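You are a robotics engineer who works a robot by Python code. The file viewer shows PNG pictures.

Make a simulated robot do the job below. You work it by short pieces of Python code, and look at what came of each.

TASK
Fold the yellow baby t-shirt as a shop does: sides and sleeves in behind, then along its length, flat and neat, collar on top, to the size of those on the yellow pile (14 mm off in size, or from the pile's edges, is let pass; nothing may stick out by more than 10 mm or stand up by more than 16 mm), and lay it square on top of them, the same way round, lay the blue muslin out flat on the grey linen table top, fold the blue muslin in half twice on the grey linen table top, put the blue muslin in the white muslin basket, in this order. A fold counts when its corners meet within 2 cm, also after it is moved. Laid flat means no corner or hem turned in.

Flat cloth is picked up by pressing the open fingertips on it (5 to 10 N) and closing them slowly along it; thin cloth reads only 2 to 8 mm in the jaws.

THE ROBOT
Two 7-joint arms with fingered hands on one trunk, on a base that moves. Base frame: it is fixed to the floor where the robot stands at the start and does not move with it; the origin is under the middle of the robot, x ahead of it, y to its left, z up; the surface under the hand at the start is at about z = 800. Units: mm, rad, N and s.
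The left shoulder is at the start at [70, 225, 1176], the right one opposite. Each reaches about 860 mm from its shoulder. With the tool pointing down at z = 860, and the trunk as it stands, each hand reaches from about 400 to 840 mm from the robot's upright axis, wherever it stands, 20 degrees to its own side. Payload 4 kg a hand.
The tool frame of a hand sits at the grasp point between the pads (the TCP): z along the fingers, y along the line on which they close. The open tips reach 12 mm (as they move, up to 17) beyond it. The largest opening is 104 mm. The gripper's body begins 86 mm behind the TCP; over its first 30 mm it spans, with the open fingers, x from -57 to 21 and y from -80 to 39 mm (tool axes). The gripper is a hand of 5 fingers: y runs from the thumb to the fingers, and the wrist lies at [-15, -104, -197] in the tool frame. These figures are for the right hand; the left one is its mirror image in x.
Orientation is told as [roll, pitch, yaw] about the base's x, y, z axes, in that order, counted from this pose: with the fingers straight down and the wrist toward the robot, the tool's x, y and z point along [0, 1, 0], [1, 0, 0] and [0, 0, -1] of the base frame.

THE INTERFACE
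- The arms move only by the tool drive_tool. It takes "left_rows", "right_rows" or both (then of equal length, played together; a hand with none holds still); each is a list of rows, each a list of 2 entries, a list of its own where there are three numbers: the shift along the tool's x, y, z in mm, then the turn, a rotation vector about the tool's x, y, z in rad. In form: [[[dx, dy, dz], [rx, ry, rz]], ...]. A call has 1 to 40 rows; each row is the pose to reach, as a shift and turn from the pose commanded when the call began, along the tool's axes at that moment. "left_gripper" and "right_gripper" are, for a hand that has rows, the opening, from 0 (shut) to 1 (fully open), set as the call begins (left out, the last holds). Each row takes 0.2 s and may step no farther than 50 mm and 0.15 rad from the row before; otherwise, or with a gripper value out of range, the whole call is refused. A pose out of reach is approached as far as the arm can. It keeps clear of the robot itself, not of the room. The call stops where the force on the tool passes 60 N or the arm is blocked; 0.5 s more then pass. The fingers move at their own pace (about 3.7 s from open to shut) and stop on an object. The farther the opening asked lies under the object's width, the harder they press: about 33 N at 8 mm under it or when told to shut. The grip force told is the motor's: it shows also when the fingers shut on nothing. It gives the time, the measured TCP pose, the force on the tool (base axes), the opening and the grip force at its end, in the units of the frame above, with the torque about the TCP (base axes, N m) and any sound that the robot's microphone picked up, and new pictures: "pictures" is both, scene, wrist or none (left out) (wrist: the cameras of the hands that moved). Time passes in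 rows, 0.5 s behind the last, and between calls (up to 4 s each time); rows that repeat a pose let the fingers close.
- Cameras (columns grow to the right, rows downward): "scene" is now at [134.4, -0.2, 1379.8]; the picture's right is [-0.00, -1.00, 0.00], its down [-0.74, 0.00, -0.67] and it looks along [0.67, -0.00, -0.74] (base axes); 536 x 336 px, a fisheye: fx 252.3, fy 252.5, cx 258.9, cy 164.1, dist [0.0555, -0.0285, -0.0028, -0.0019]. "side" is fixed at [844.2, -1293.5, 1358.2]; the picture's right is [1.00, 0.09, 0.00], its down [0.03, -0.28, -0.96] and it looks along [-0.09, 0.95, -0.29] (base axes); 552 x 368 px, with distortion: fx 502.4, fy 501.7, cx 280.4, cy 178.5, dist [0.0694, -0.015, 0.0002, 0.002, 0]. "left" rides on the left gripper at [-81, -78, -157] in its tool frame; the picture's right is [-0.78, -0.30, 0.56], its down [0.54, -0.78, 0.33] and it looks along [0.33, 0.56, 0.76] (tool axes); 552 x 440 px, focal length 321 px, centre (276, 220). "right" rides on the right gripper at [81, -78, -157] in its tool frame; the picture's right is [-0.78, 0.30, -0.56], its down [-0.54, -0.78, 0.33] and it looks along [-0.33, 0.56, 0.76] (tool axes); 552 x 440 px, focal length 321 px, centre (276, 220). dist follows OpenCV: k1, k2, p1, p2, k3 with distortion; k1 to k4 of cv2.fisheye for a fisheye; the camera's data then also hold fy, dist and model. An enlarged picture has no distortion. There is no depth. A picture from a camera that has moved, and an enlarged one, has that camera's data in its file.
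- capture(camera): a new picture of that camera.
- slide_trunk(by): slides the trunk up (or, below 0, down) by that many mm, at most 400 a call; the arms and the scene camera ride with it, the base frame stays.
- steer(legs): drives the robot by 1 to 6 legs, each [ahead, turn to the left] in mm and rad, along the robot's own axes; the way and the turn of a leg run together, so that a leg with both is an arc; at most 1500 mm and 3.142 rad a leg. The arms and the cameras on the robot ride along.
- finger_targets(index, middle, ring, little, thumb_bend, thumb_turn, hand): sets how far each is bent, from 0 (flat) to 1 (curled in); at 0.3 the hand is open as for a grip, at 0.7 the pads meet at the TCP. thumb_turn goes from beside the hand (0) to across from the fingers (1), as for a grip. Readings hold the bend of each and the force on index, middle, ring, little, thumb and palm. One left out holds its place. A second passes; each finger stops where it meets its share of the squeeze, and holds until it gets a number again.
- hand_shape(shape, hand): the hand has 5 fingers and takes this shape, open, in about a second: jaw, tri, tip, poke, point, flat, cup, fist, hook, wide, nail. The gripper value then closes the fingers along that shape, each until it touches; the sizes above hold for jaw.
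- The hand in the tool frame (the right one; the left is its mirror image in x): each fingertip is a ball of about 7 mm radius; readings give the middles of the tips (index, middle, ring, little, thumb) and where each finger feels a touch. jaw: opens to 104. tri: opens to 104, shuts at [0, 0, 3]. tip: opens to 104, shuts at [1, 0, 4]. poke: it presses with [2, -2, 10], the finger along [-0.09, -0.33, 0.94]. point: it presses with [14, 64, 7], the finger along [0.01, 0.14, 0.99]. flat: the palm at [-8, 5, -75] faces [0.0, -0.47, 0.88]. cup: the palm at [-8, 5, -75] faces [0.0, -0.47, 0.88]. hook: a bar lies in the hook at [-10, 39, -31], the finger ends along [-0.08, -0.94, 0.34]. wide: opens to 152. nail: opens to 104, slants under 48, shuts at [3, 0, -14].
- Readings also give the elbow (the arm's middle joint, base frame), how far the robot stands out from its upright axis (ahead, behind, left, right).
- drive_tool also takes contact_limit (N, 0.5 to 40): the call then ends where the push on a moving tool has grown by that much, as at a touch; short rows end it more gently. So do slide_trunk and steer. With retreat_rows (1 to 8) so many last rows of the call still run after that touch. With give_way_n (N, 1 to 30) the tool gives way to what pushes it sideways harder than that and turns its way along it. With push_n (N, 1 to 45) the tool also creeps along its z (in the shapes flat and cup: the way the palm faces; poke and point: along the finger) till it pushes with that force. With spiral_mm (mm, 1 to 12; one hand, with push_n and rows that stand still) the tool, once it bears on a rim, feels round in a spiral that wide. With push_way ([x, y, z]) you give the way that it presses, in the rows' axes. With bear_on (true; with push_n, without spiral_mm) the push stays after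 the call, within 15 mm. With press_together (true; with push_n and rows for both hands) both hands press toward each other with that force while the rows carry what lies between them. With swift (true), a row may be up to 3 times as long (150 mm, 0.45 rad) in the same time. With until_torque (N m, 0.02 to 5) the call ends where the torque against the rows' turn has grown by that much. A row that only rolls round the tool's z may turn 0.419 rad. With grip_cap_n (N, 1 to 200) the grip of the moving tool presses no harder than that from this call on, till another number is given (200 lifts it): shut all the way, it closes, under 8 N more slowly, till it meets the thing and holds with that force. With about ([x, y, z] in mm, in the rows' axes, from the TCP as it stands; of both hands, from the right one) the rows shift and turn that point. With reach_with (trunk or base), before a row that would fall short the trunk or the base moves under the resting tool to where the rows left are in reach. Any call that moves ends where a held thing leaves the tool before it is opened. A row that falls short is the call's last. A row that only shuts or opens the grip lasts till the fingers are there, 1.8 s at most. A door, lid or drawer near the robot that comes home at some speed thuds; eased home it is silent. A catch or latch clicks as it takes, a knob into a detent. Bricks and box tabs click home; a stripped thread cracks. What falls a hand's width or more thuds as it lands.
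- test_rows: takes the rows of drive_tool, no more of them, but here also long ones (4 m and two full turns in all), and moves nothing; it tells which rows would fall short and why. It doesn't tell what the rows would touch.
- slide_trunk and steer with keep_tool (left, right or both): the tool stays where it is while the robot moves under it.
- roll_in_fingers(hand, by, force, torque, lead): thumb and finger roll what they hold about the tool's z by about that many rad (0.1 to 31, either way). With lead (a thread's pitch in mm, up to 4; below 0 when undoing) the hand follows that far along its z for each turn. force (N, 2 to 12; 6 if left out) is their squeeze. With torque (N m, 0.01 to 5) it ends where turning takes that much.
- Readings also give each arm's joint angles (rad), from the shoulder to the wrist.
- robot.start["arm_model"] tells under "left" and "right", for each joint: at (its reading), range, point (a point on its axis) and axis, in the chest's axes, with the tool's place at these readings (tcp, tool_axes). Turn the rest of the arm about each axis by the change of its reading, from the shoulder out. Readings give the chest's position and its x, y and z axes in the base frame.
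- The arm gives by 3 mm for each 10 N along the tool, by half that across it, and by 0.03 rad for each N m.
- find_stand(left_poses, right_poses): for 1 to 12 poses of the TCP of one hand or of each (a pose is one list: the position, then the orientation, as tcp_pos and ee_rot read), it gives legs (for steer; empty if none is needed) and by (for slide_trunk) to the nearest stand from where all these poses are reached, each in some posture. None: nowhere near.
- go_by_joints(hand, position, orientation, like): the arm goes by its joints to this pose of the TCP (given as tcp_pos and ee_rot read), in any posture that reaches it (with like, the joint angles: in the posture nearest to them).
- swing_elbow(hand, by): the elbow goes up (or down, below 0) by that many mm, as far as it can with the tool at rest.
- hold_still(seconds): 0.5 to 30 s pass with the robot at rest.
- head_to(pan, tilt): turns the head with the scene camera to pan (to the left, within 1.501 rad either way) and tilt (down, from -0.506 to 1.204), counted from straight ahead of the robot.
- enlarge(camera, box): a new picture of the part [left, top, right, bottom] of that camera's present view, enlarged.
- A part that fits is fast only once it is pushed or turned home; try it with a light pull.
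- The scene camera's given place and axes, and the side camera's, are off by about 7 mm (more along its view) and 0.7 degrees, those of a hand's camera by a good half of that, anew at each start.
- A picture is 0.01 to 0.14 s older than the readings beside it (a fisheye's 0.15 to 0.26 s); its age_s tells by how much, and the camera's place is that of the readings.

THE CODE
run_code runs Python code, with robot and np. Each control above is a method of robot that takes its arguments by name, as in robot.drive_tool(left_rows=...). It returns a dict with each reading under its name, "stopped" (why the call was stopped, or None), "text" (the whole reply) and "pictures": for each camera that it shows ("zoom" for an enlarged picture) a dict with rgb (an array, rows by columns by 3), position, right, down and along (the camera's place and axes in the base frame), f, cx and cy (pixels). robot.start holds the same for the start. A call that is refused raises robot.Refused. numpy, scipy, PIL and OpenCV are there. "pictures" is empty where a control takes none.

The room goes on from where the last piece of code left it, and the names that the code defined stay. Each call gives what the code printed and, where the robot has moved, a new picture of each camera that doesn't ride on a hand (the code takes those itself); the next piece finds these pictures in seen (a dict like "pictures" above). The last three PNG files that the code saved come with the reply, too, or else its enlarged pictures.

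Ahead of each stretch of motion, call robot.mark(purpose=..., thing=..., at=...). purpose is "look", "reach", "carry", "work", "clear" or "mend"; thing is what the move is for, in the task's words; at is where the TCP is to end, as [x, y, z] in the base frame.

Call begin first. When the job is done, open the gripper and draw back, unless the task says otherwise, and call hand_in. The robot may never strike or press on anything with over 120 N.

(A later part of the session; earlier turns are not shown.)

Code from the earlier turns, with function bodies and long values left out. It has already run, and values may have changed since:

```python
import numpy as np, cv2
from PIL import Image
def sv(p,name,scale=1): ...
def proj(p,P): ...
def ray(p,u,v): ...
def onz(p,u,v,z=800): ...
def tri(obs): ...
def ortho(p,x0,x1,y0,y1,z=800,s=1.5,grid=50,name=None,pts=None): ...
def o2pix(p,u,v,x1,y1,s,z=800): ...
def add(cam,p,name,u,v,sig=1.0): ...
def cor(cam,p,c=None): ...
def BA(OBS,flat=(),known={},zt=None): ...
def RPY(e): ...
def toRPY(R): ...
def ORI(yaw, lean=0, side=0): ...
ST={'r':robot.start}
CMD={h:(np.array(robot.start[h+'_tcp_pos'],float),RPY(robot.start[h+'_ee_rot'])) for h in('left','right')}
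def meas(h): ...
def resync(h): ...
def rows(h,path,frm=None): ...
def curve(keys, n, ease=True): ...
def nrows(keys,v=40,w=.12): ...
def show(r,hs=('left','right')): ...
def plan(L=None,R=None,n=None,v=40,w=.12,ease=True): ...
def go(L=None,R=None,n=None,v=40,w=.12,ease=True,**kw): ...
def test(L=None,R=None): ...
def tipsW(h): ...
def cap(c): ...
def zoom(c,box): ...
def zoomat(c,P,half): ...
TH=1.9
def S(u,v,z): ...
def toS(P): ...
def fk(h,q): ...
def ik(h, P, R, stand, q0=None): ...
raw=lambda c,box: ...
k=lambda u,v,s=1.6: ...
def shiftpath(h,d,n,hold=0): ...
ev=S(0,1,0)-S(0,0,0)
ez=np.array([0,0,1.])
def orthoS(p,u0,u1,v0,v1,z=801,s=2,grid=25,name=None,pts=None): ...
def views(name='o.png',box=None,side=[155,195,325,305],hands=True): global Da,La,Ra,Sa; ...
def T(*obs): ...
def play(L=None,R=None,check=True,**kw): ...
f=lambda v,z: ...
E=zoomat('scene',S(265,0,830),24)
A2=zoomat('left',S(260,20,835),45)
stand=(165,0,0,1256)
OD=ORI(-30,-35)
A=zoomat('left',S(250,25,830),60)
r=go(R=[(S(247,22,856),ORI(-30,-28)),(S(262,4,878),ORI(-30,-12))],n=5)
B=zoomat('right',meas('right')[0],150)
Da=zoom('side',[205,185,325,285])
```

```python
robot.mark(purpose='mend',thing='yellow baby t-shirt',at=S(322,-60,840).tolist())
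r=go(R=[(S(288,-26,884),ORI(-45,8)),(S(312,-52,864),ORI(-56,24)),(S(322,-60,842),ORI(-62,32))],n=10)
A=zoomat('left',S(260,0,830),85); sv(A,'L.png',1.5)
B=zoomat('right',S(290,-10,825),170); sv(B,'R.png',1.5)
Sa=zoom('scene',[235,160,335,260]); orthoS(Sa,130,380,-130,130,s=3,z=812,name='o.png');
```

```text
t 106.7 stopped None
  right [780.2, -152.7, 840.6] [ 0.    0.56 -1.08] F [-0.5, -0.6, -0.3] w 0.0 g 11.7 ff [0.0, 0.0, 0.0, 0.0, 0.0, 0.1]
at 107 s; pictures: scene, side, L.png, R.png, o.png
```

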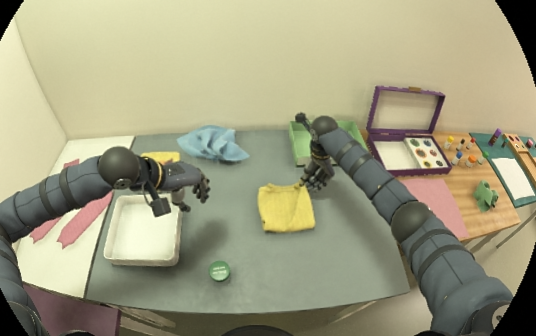

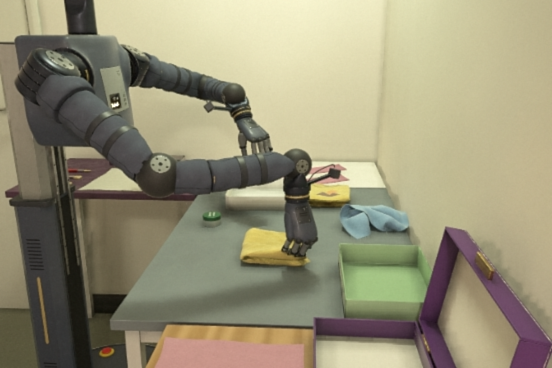

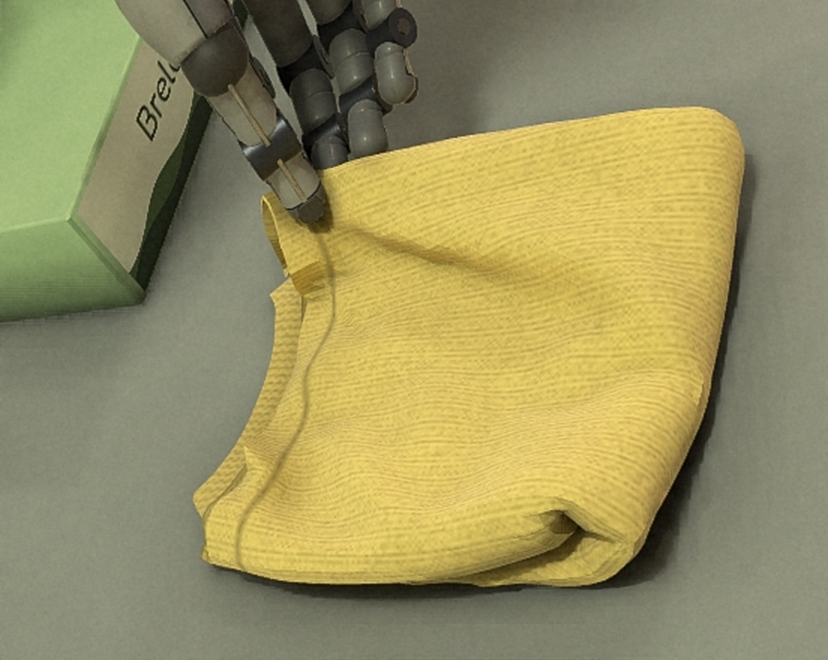

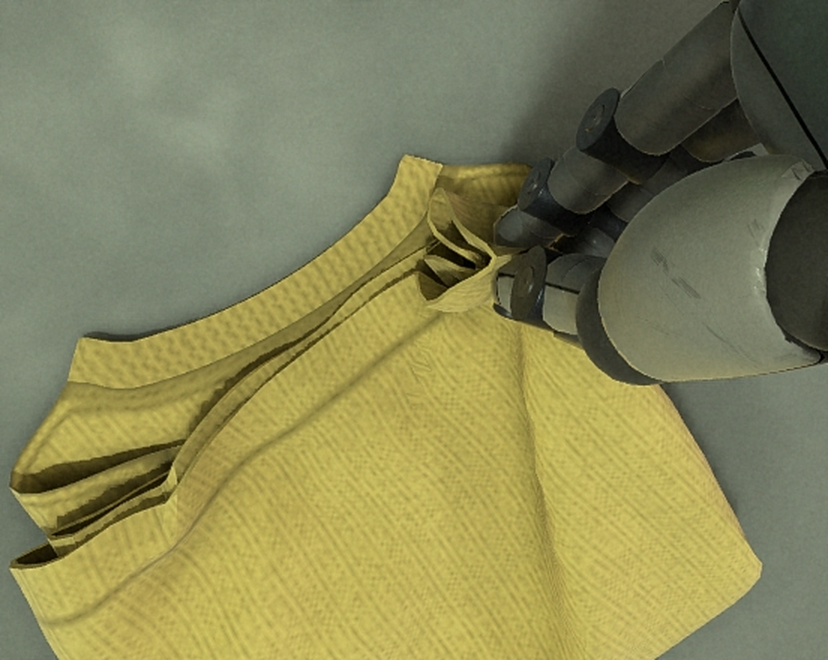

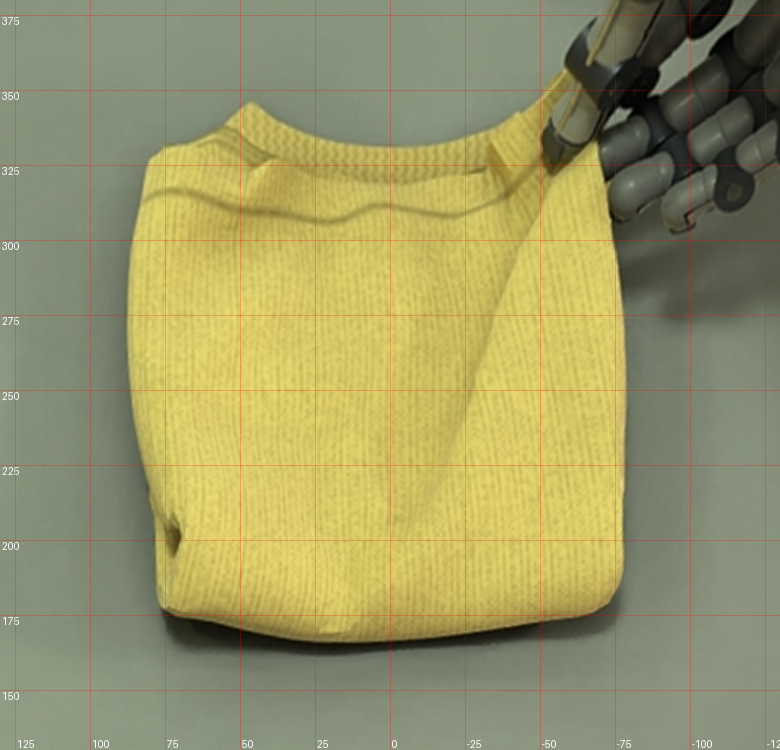

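```python
r=go(R=[(S(321,-63,832),ORI(-62,32))],n=3)
robot.mark(purpose='clear',thing='yellow baby t-shirt',at=S(240,-170,930).tolist())
p,R=CMD['right']
path=[(p+ez*1,R),(p+ez*2,R),(p+ez*4,R)]+curve([(p+ez*4,R),(S(322,-82,856),ORI(-60,26)),(S(295,-125,900),ORI(-35,10)),(S(235,-175,930),ORI(10))],13)
r=play(R=path,rg=.25)
A=zoomat('left',S(255,0,820),80); sv(A,'L.png',1.5)
Da=zoom('side',[225,210,325,280]); sv(Da,'s.png',1.6)
Sa=zoom('scene',[240,165,335,255]); orthoS(Sa,130,380,-130,130,s=3,z=815,name='o.png');
```

```text
t 108.0 stopped None
  right [779.5, -156.3, 831.6] [ 0.    0.55 -1.08] F [0.4, -0.8, -0.2] w 0.0 g 12.0 ff [0.1, 0.0, 0.0, 0.0, 0.1, 0.1]
t 112.3 stopped None
  right [696.5, -270.6, 929.8] [ 0.   -0.    0.17] F [0.6, -0.4, -0.9] w 26.2 g 0.0 ff [0.0, 0.0, 0.0, 0.0, 0.0, 0.0]
at 112 s; pictures: scene, side, L.png, s.png, o.png
```

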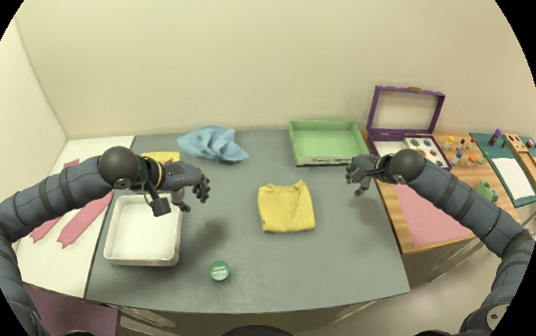

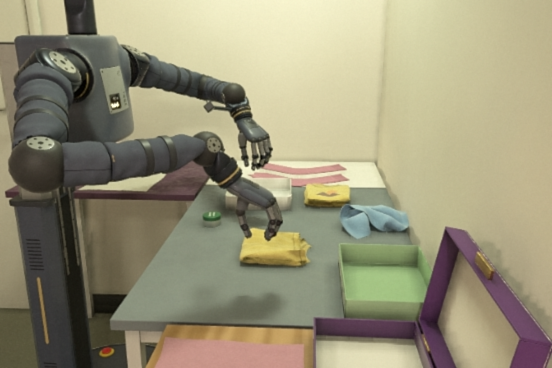

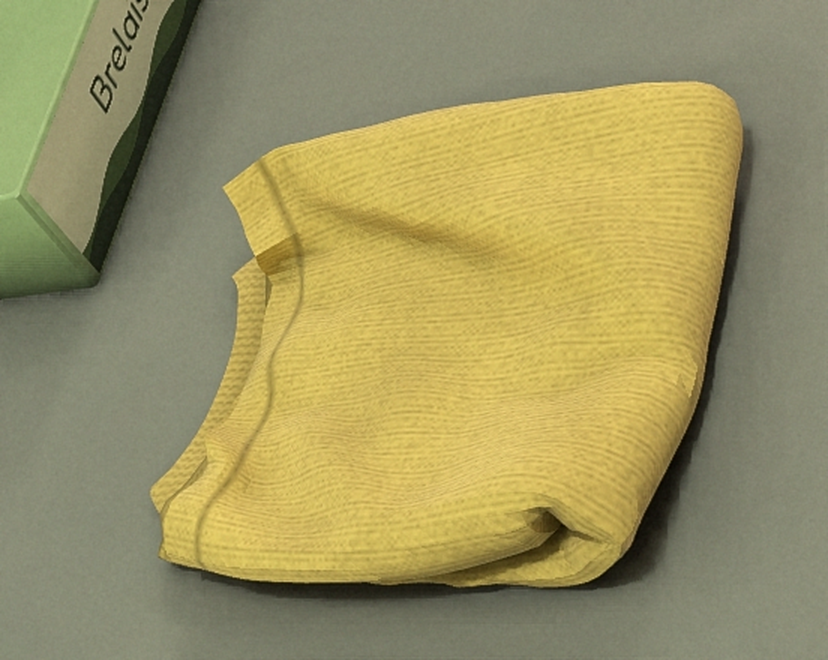

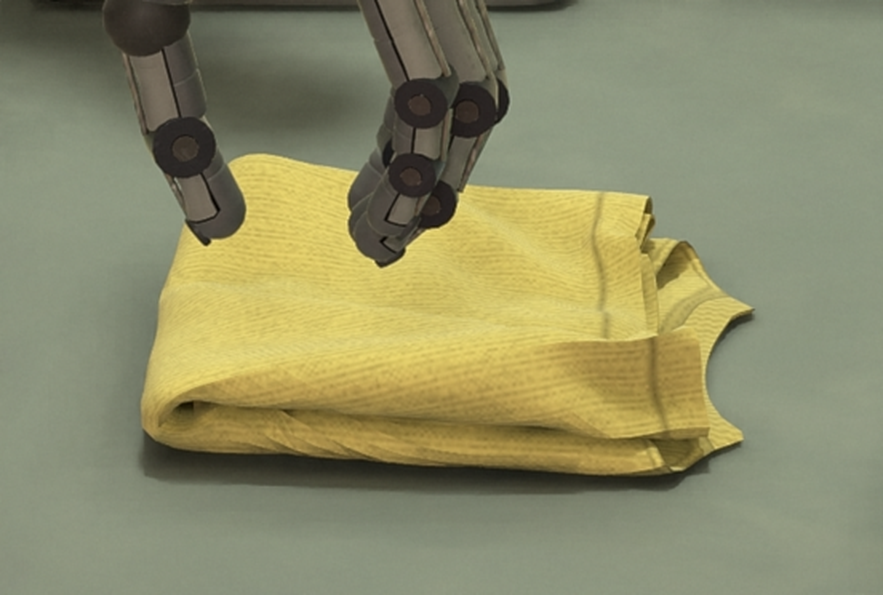

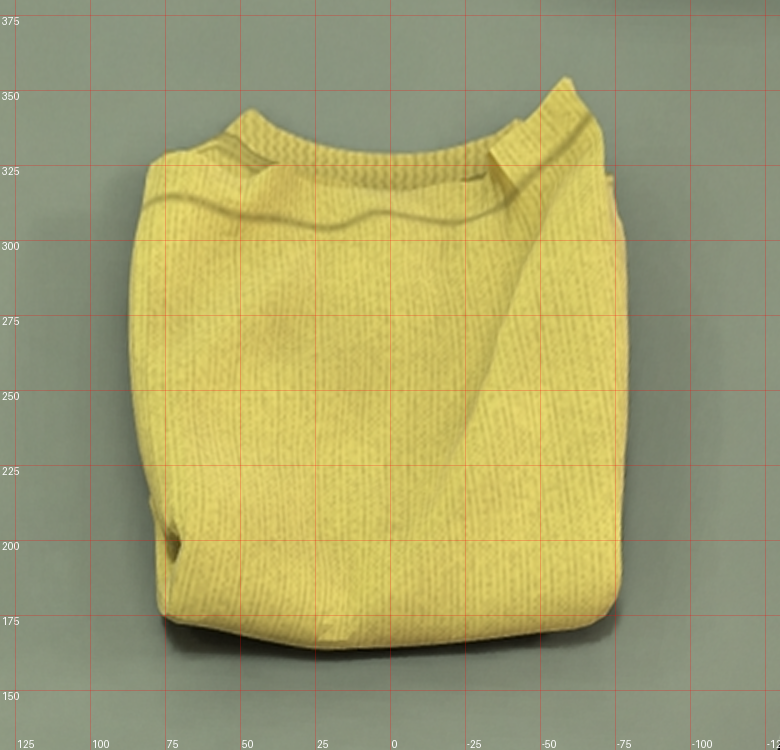

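```python
B=zoomat('right',S(255,0,820),130); sv(B,'R.png',1.5)
def gray(im): return cv2.cvtColor(im,cv2.COLOR_RGB2GRAY).astype(np.float32)
def sweep(cams,fn,zs,win=9,s=1.5,hp=3):
    best=None; sc=[]
    for z in zs:
        ims=[]
        for c in cams:
            g=gray(fn(c,z)); g=cv2.GaussianBlur(g,(0,0),.8)-cv2.GaussianBlur(g,(0,0),hp*s); g/=np.sqrt(cv2.GaussianBlur(g*g,(0,0),win*s/2)+.3); ims.append(g)
        t=0;n=0
        for i in range(len(ims)):
            for j in range(i): t=t+cv2.GaussianBlur(ims[i]*ims[j],(0,0),win*s/2); n+=1
        sc.append(t/n)
    sc=np.array(sc); return np.array(zs)[sc.argmax(0)],sc.max(0)
fn=lambda c,z:orthoS(c,150,370,-100,110,z=z,s=1.5,grid=0)
Z,Q=sweep([A,B,Sa],fn,np.arange(798,852,1.),win=10)
for u in range(340,160,-15): print(u,' '.join('%3d%s'%(Z[int((370-u)*1.5),int((110-v)*1.5)]-800,' ' if Q[int((370-u)*1.5),int((110-v)*1.5)]>.35 else '?') for v in range(80,-81,-13)))
Image.fromarray(np.hstack([orthoS(c,150,370,-100,110,z=825,s=1.8,grid=0) for c in (A,B,Sa)])).save('o.png')
```

```text
340   9?   6    4    4    3    1    1    1    2    3?  38?  36?  51?
325  20?  24   38?  10?  14?   8    7   14    9   32   37   39    5?
310  19   25?  23   15   11   15   13   11   11   17   31   39   13?
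295  18?  28?  31?  17?  15?  32?  17?  14?  15?  29?  30?  39?  18 
280  17?  22?   6?  20?  18?  16?  17?  16?  27?  30    1?  20?  20?
265  18?  26?  27?  27?  19?  17?  17?  16?  27?  29   35?  37?  30 
250  18?  31?  24?  23?  22?  17?  16?  15?  28   29?  16?  21?  29 
235  15?  32?  25?  22?  20?  16?  16?  16?  28   33?  31?  33?  28 
220   5?  35?  26?  25?  18?  17?  17?  21?  32?  31?  30?  31?  27 
205   6?   9?  26?  21?  19?  20?  21?  20?  31?  28?  28?  28?  27 
190   5?  33?  35?  30?  23?  20?  24?  28?  25?  23?  26?  26?  25 
175  13?   9?   0?  -2?  -2?  -2?  -2?  -2?  -1?   0?   2    3?  16?
at 112 s; pictures: R.png, o.png
```

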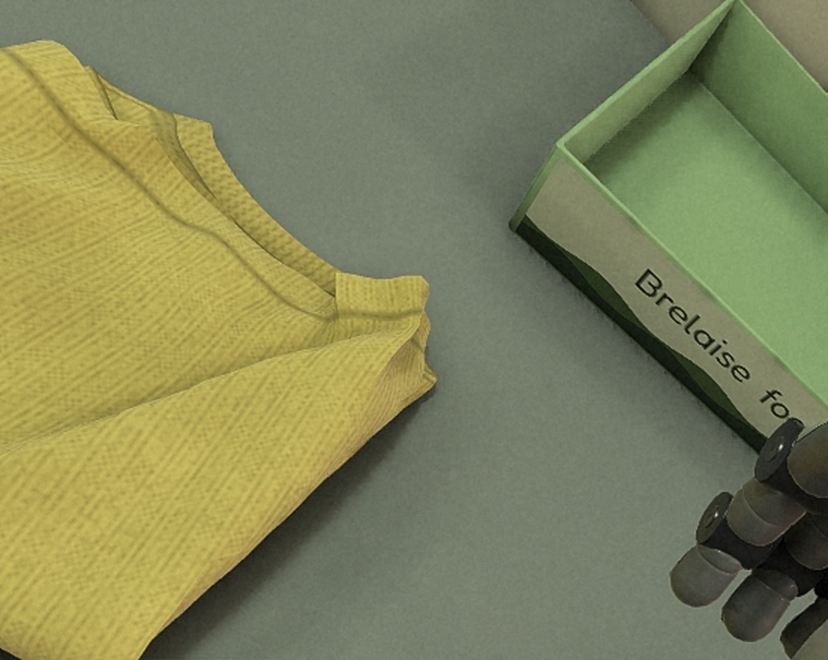

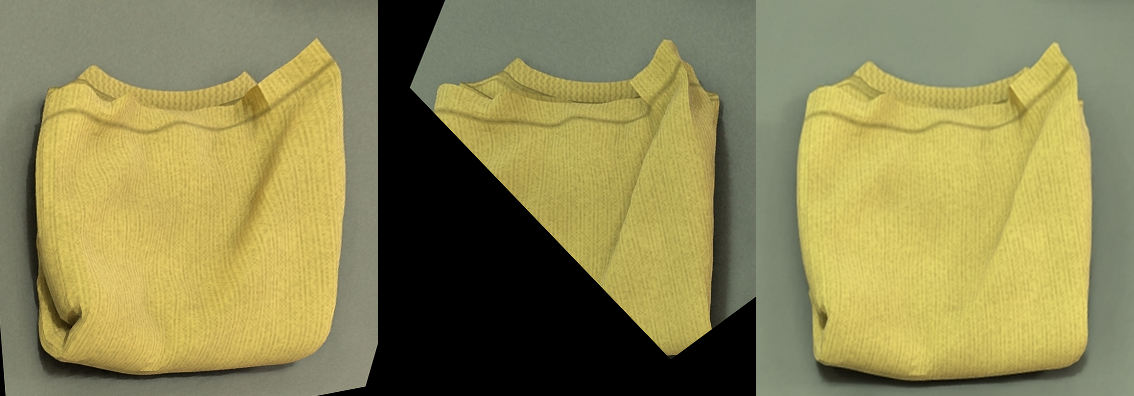

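```python
O35=ORI(-90+TH,-35)
robot.mark(purpose='mend',thing='yellow baby t-shirt',at=S(298,79,821).tolist())
r=go(L=[(S(260,150,900),ORI(-75,-18)),(S(298,102,850),O35),(S(298,86,829),O35),(S(298,79,822),O35)],lg=.15)
A=zoomat('left',meas('left')[0],90)
print(toS(tipsW('left')).round(1).tolist(),tipsW('left')[:,2].round(1),r['left_elbow'])
sv(A,'L.png',1.5)
Sa=zoom('scene',[240,165,335,255]); orthoS(Sa,130,380,-130,130,s=3,z=815,name='o.png');
```

```text
t 115.5 stopped None
  left [750.9, -14.4, 822.8] [ 0.   -0.61 -1.54] F [0.1, 1.2, 1.7] w 14.3 g 0.1 ff [0.0, 0.1, 0.1, 0.0, 0.1, 0.1]
[[291.3, 65.3], [308.0, 64.6], [325.3, 65.6], [340.2, 70.9], [296.8, 89.5]] [828.6 827.3 830.9 843.1 811.8] [484.0, 268.0, 1043.0]
at 116 s; pictures: scene, side, L.png, o.png
```

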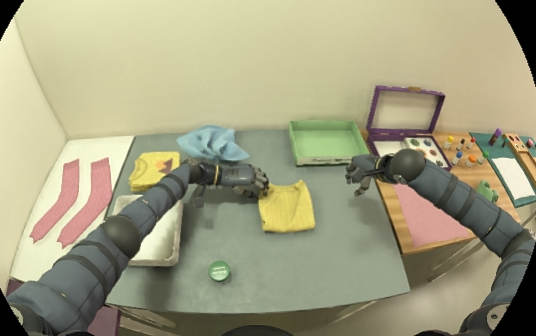

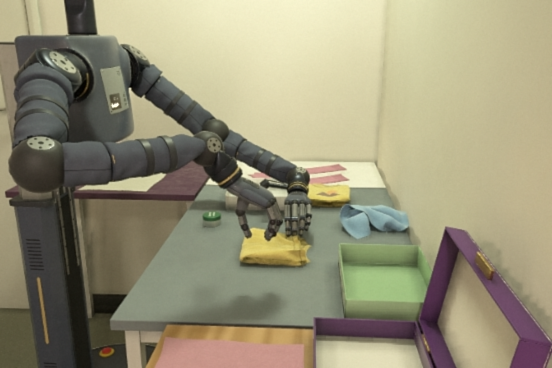

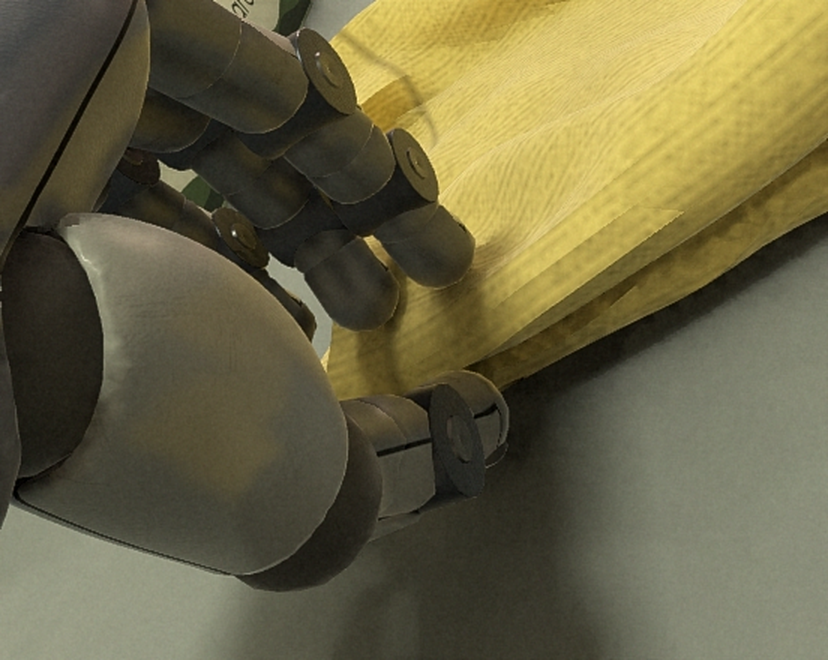

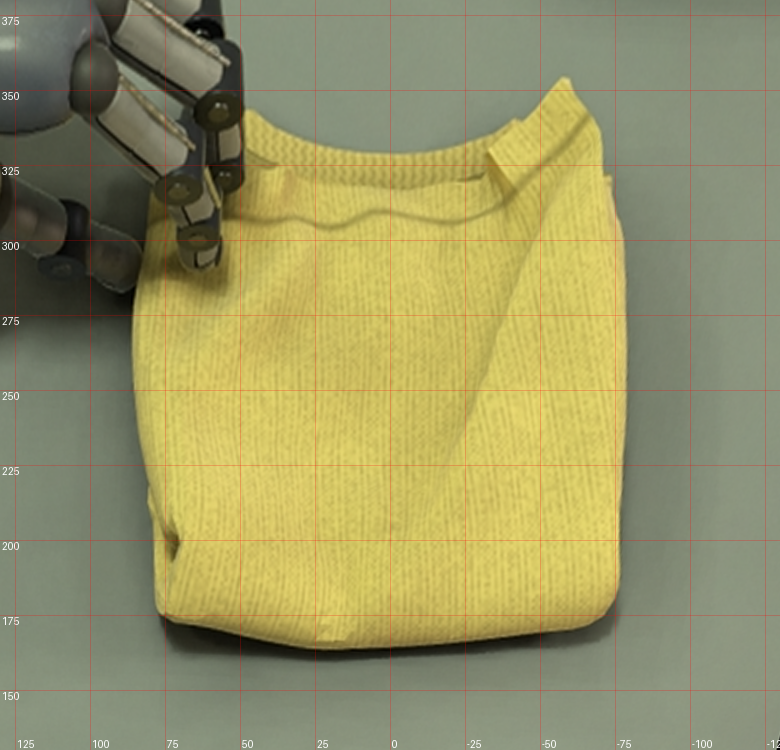

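```python
r=play(L=shiftpath('left',S(298,76.5,822)-CMD['left'][0],3,2),lg=0,grip_cap_n=10)
r=go(L=[(S(300,75,835),O35),(S(311,71,838),ORI(-90+TH,-38))],n=5)
A=zoomat('left',S(260,60,820),150); sv(A,'L.png',1.5)
Da=zoom('side',[225,210,325,280]); sv(Da,'s.png',1.6)
Sa=zoom('scene',[240,165,335,255]); orthoS(Sa,130,380,-130,130,s=3,z=815,name='o.png');
```

```text
t 117.7 stopped None
  left [751.5, -16.1, 822.5] [ 0.   -0.61 -1.54] F [0.1, 1.3, 2.0] w 0.0 g 10.6 ff [0.0, 0.1, 0.0, 0.1, 0.0, 0.1]
t 119.1 stopped None
  left [764.6, -22.4, 838.6] [-0.   -0.67 -1.53] F [-1.3, 0.0, 0.9] w 0.0 g 9.3 ff [0.0, 0.0, 0.0, 0.1, 0.0, 0.0]
at 119 s; pictures: scene, side, L.png, s.png, o.png
```

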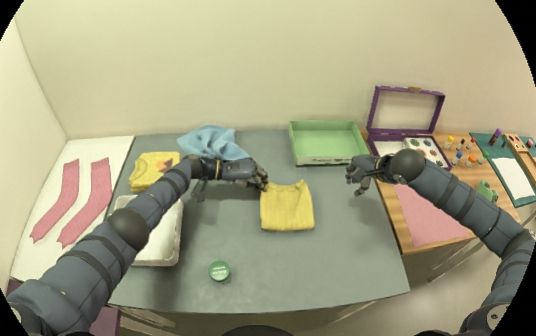

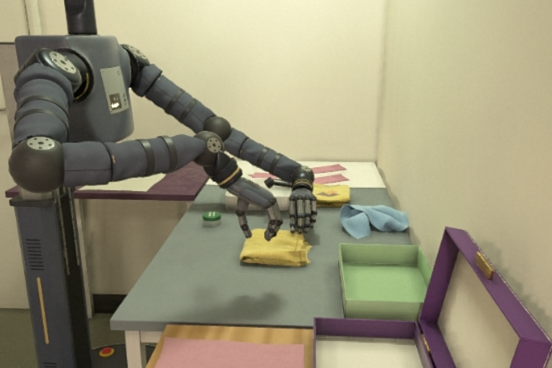

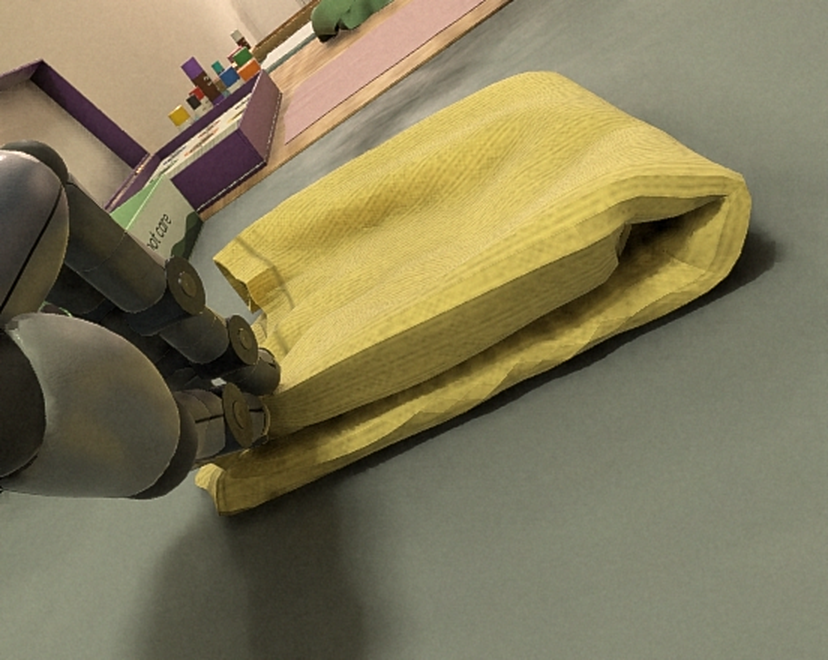

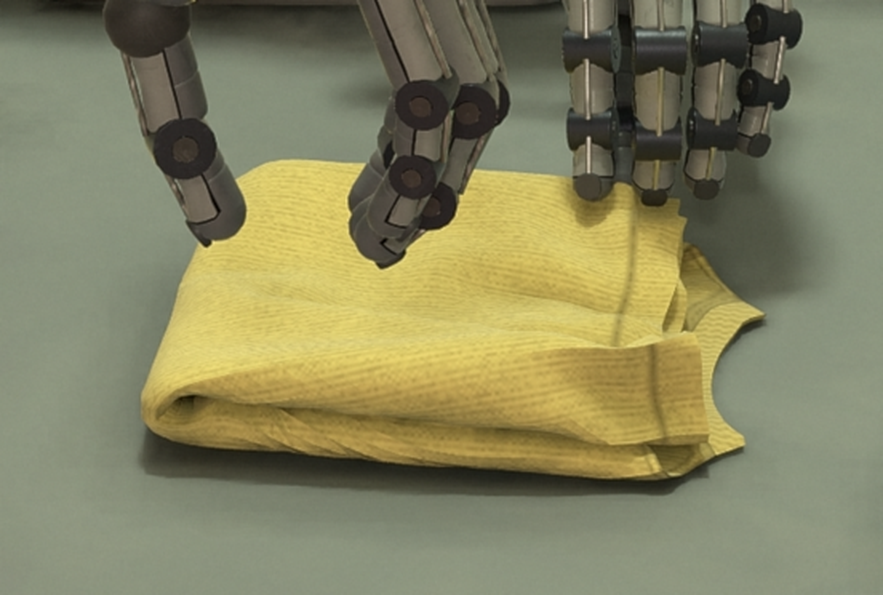

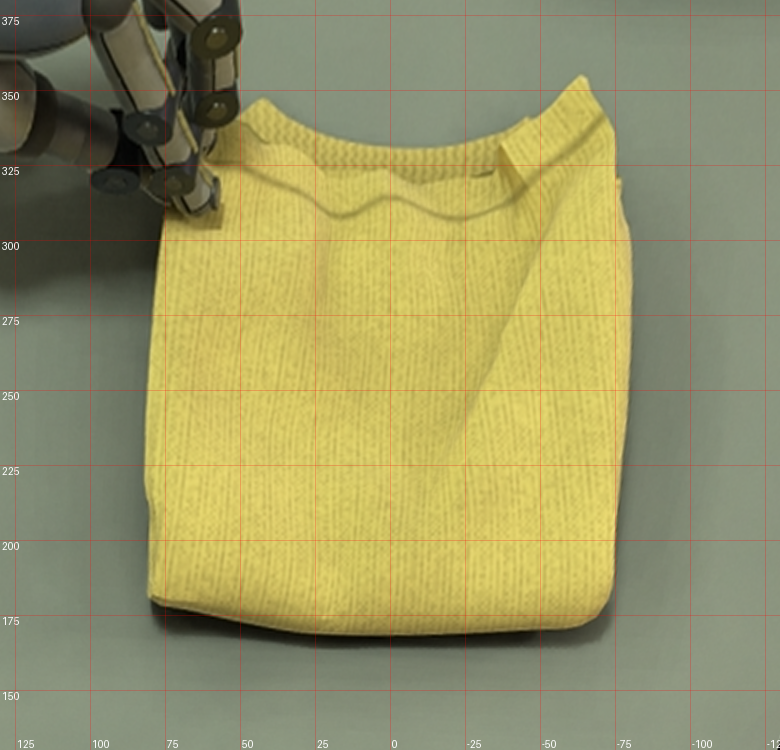

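```python
robot.mark(purpose='mend',thing='yellow baby t-shirt',at=S(310,74,820).tolist())
r=go(L=[(S(311,66,834),ORI(-90+TH,-38)),(S(310,74,820),ORI(-90+TH,-38))],n=5)
p,R=CMD['left']
robot.mark(purpose='clear',thing='yellow baby t-shirt',at=S(280,100,870).tolist())
path=[(p+ez*1,R),(p+ez*2+ev*1,R),(p+ez*3+ev*3,R)]+curve([(p+ez*3+ev*3,R),(S(308,92,836),R),(S(285,100,870),ORI(-90+TH,-15))],6)
r=play(L=path,lg=.16)
A=zoomat('left',S(255,30,820),170); sv(A,'L.png',1.5)
Da=zoom('side',[225,210,325,280]); sv(Da,'s.png',1.6)
Sa=zoom('scene',[240,165,335,255]); orthoS(Sa,130,380,-130,130,s=3,z=815,name='o.png');
```

```text
t 120.7 stopped None
  left [763.3, -18.7, 821.3] [ 0.   -0.67 -1.53] F [-0.3, -0.5, 1.5] w 0.0 g 10.1 ff [0.1, 0.0, 0.1, 0.0, 0.1, 0.0]
t 123.0 stopped None
  left [737.7, 6.6, 870.4] [ 0.   -0.26 -1.54] F [1.7, 0.7, 0.4] w 17.8 g 0.0 ff [0.0, 0.0, 0.0, 0.0, 0.1, 0.0]
at 123 s; pictures: scene, side, L.png, s.png, o.png
```

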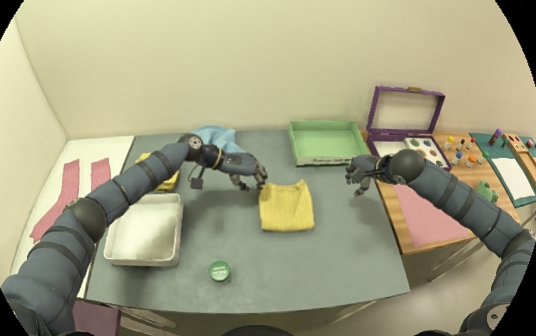

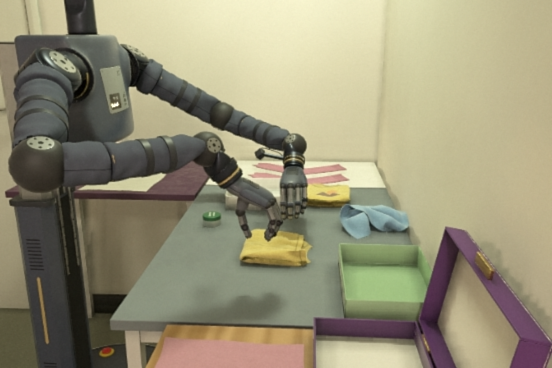

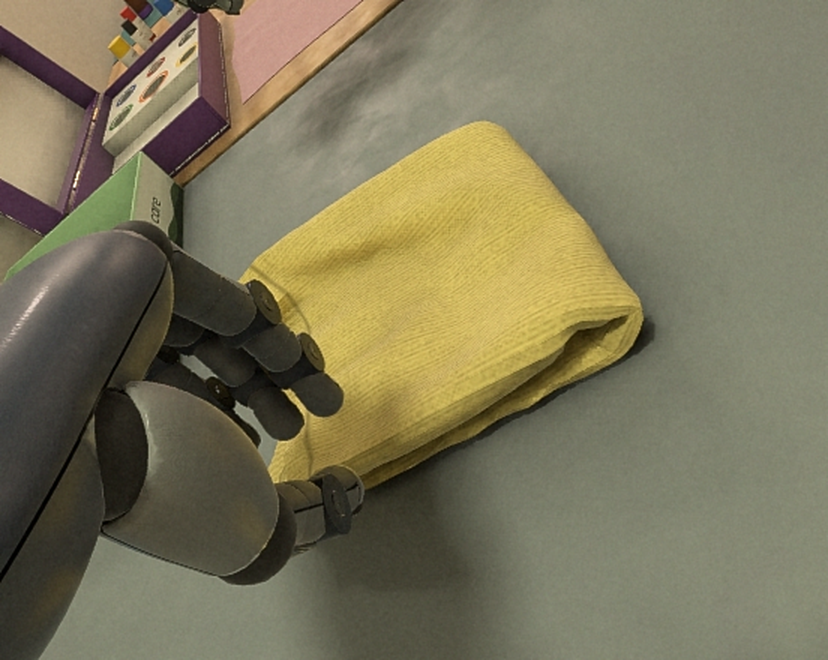

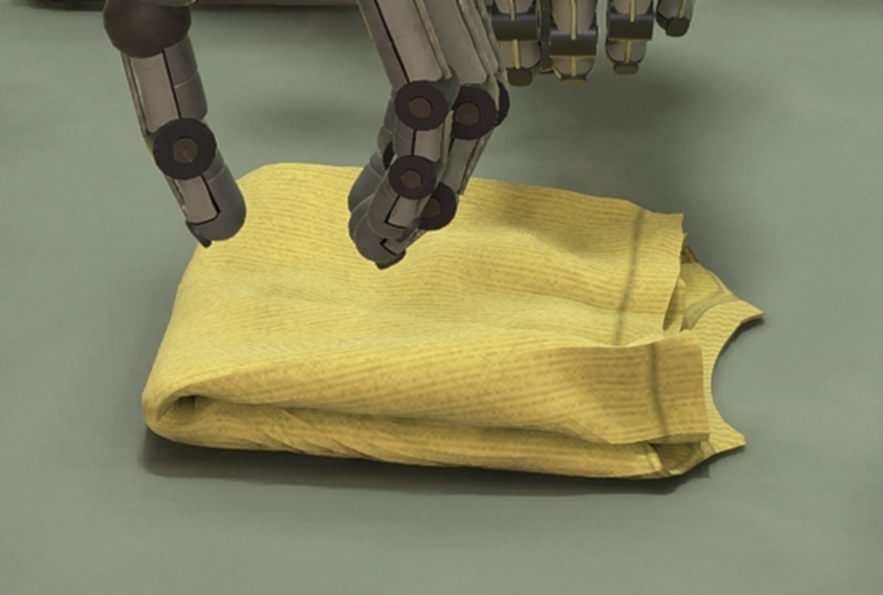

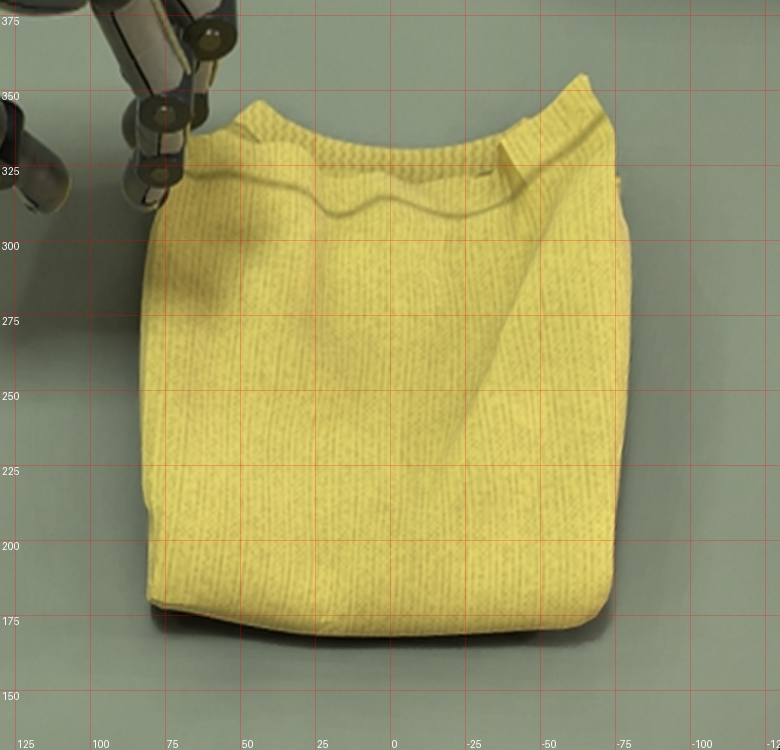

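```python
OR38=ORI(90,-38)
def tcp_for_thumb(u,v,z,R,half): return S(u,v,z)-R@np.array([0,-half,3.])
robot.mark(purpose='mend',thing='yellow baby t-shirt',at=tcp_for_thumb(310,-62,820,OR38,6).tolist())
pl=plan(L=[(S(230,170,930),ORI(-60,-8))],R=[(S(290,-140,900),ORI(60,-20)),(tcp_for_thumb(310,-102,832,OR38,29.5),OR38),(tcp_for_thumb(310,-90,821,OR38,29.5),OR38)])
r=play(**pl,rg=.43)
print(toS(tipsW('right')).round(1).tolist(),tipsW('right')[:,2].round(1),r['right_elbow'])
B=zoomat('right',S(300,-60,825),130); sv(B,'R.png',1.5)
Sa=zoom('scene',[240,165,345,255]); orthoS(Sa,130,380,-130,130,s=3,z=820,name='o.png');
```

```text
Traceback (most recent call last):
  File "code58", line 6, in <module>
    r=play(**pl,rg=.43)
  File "code36", line 11, in play
    if 'every row' not in t['text']: raise RuntimeError(t['text'])
                                     ^^^^^^^^^^^^^^^^^^^^^^^^^^^^^
RuntimeError: right hand would fall short: row 17, 18 (row 17: the arm is stretched; short by 9.0 mm and 0.035 rad; the last pose is in reach with the trunk moved by -150.0 mm; with reach_with the robot looks for a place from which the rows are in reach)
left fingertips at the last pose, as now bent (base frame): [[683.0, 59.0, 929.0], [698.0, 66.0, 930.0], [712.0, 75.0, 933.0], [726.0, 82.0, 945.0], [673.0, 88.0, 926.0]]
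right fingertips at the last pose, as now bent (base frame): [[763.0, -144.0, 850.0], [780.0, -144.0, 850.0], [796.0, -146.0, 853.0], [811.0, -152.0, 864.0], [769.0, -177.0, 826.0]]
at 123 s; pictures: scene, side
```

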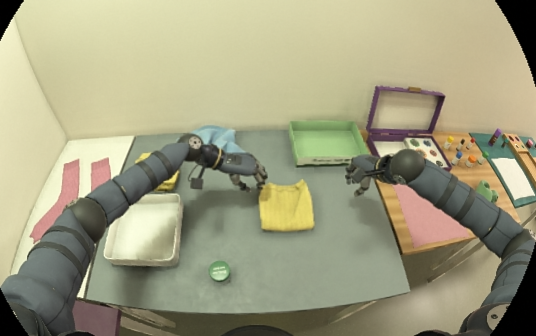

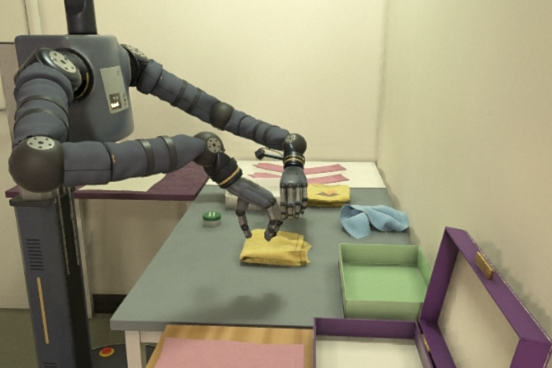

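```python
OR38=ORI(74,-36)
pl=plan(L=[(S(230,170,930),ORI(-60,-8))],R=[(S(280,-140,900),ORI(55,-20)),(tcp_for_thumb(307,-102,832,OR38,29.5),OR38),(tcp_for_thumb(310,-90,821,OR38,29.5),OR38)])
r=play(**pl,rg=.43)
print(toS(tipsW('right')).round(1).tolist(),tipsW('right')[:,2].round(1),r['right_elbow'])
B=zoomat('right',S(300,-60,825),130); sv(B,'R.png',1.5)
Sa=zoom('scene',[240,165,345,255]); orthoS(Sa,130,380,-130,130,s=3,z=820,name='o.png');
```

```text
t 126.5 stopped None
  left [680.0, 75.4, 931.2] [ 0.   -0.14 -1.05] F [0.0, -0.2, 0.8] w 17.8 g 0.0 ff [0.1, 0.0, 0.1, 0.1, 0.0, 0.1]
  right [775.3, -161.7, 840.9] [ 0.   -0.63  1.29] F [0.2, -1.1, -0.2] w 43.8 g 0.1 ff [0.0, 0.0, 0.1, 0.0, 0.0, 0.1]
[[319.5, -42.6], [335.3, -46.5], [350.9, -54.7], [363.4, -65.1], [309.5, -91.1]] [855.  855.9 859.3 869.6 819.8] [443.0, -370.0, 1044.0]
at 126 s; pictures: scene, side, R.png, o.png
```

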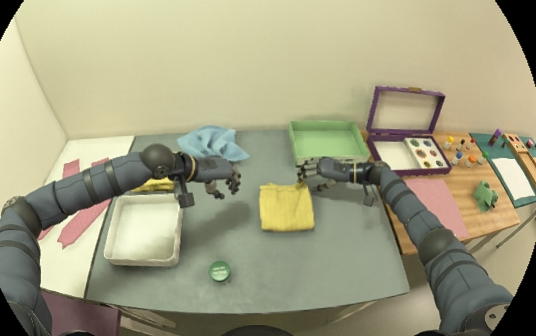

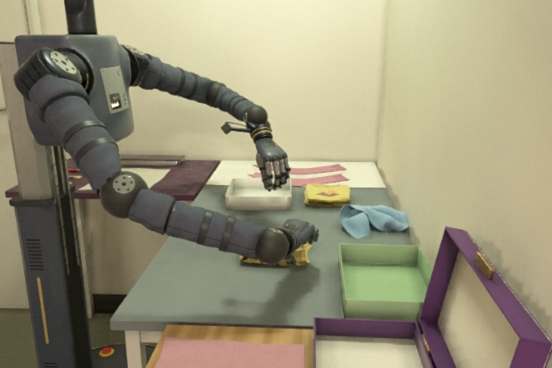

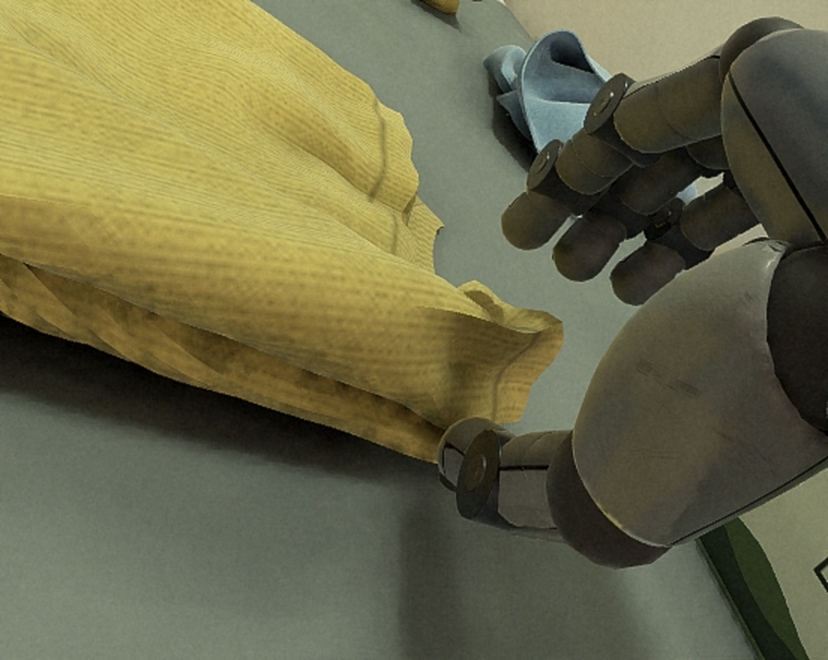

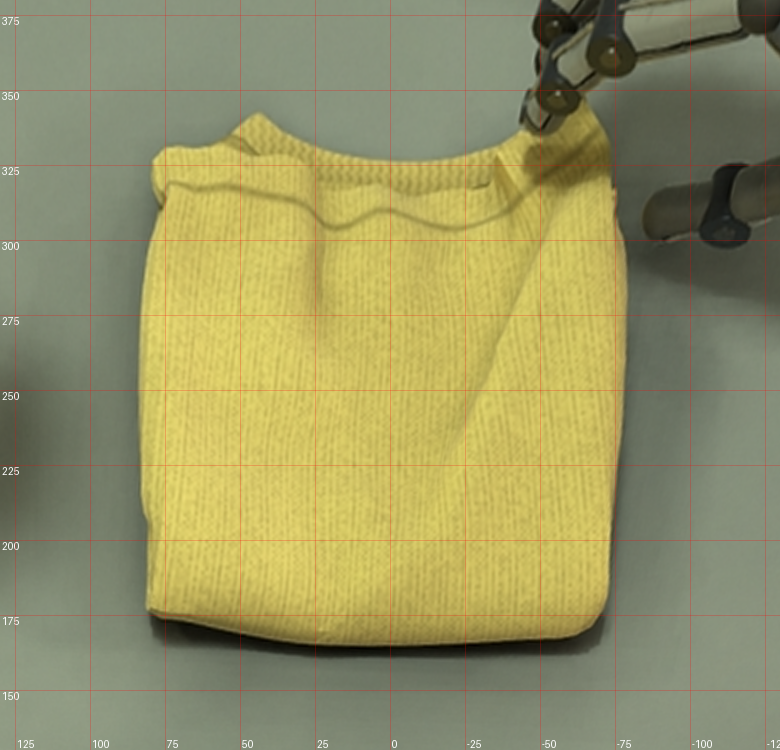

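```python
r=go(R=[(tcp_for_thumb(311,-65,819,OR38,29.5),OR38)],n=4)
B1=zoomat('right',S(300,-60,825),120)
r=play(R=shiftpath('right',tcp_for_thumb(311,-68,818,OR38,8)-CMD['right'][0],8,0),rg=0,grip_cap_n=6)
B2=zoomat('right',S(300,-60,825),120)
Image.fromarray(np.hstack([B1['rgb'],B2['rgb']])).save('LR.png')
print(toS(tipsW('right')).round(1).tolist(),tipsW('right')[:,2].round(1))
Sa=zoom('scene',[240,165,345,255]); orthoS(Sa,130,380,-130,130,s=3,z=820,name='o.png');
```

```text
t 127.7 stopped None
  right [775.6, -137.3, 838.0] [ 0.   -0.63  1.29] F [1.1, -1.4, -0.2] w 43.8 g 0.1 ff [0.1, 0.1, 0.1, 0.0, 0.0, 0.0]
t 129.8 stopped None
  right [770.2, -157.2, 824.9] [ 0.   -0.63  1.29] F [0.1, -0.4, -0.1] w 0.0 g 5.3 ff [0.1, 0.0, 0.0, 0.0, 0.0, 0.0]
[[306.7, -58.7], [323.5, -63.3], [340.0, -69.2], [350.8, -83.0], [310.9, -70.3]] [823.2 822.3 827.3 836.2 814.6]
at 130 s; pictures: scene, side, LR.png, o.png
```

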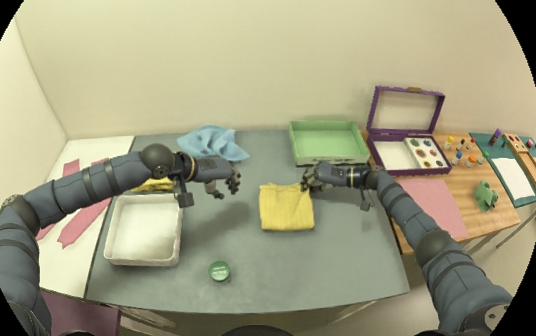

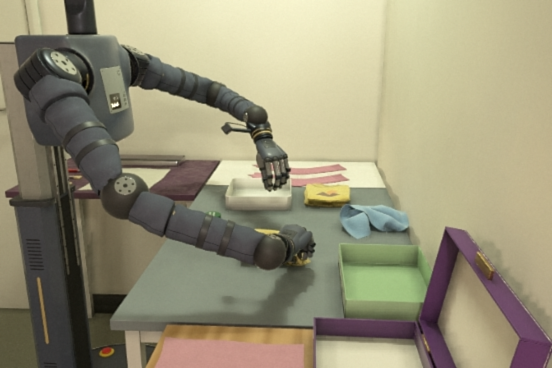

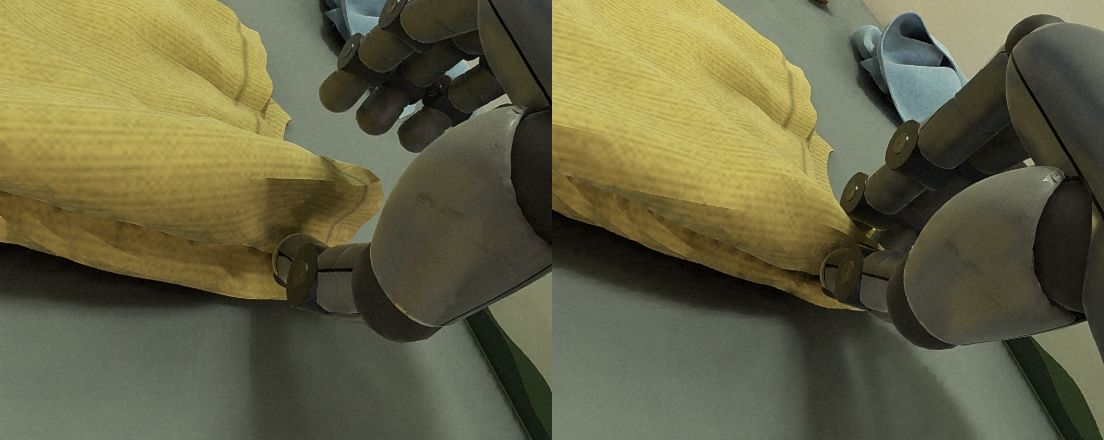

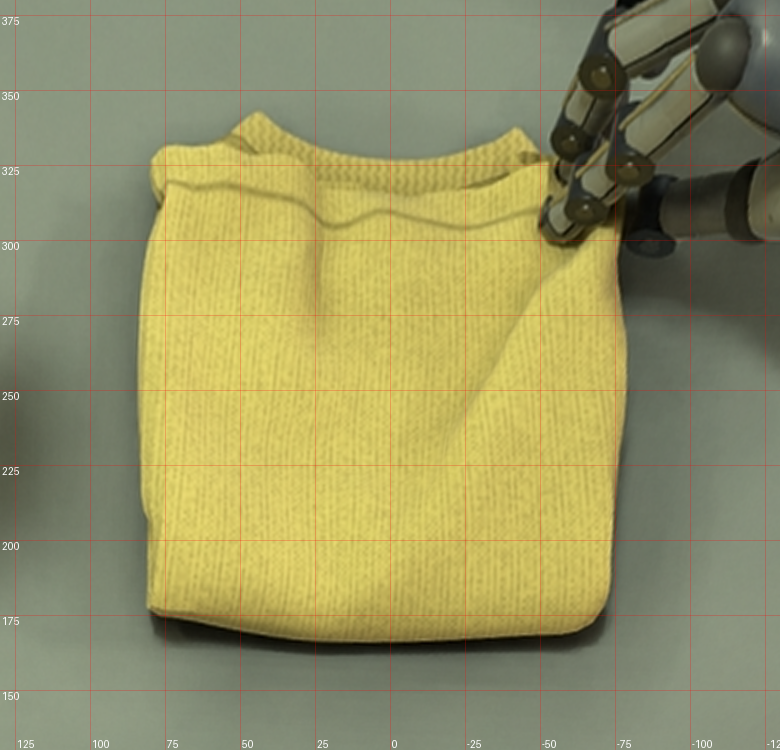

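```python
robot.mark(purpose='clear',thing='yellow baby t-shirt',at=S(200,-230,950).tolist())
p,R=CMD['right']
path=[(p+ez*2,R),(p+ez*4,R),(p+ez*5-ev*2,R)]+curve([(p+ez*5-ev*2,R),(p+ez*10-ev*28,R),(S(285,-140,880),ORI(65,-25)),(S(200,-230,950),ORI(35,-5))],11)
r=play(R=path,rg=.14)
Sa=zoom('scene',[240,165,345,255]); orthoS(Sa,130,380,-130,130,s=3,z=815,name='o.png');
Da=zoom('side',[225,210,325,280]); sv(Da,'s.png',1.6)
A=zoomat('left',S(255,0,820),120); sv(A,'L.png',1.5)
```

```text
t 133.3 stopped None
  right [663.9, -326.8, 950.1] [-0.   -0.09  0.61] F [-0.4, -1.1, 0.1] w 13.6 g 0.0 ff [0.0, 0.0, 0.1, 0.0, 0.0, 0.0]
at 133 s; pictures: scene, side, o.png, s.png, L.png
```

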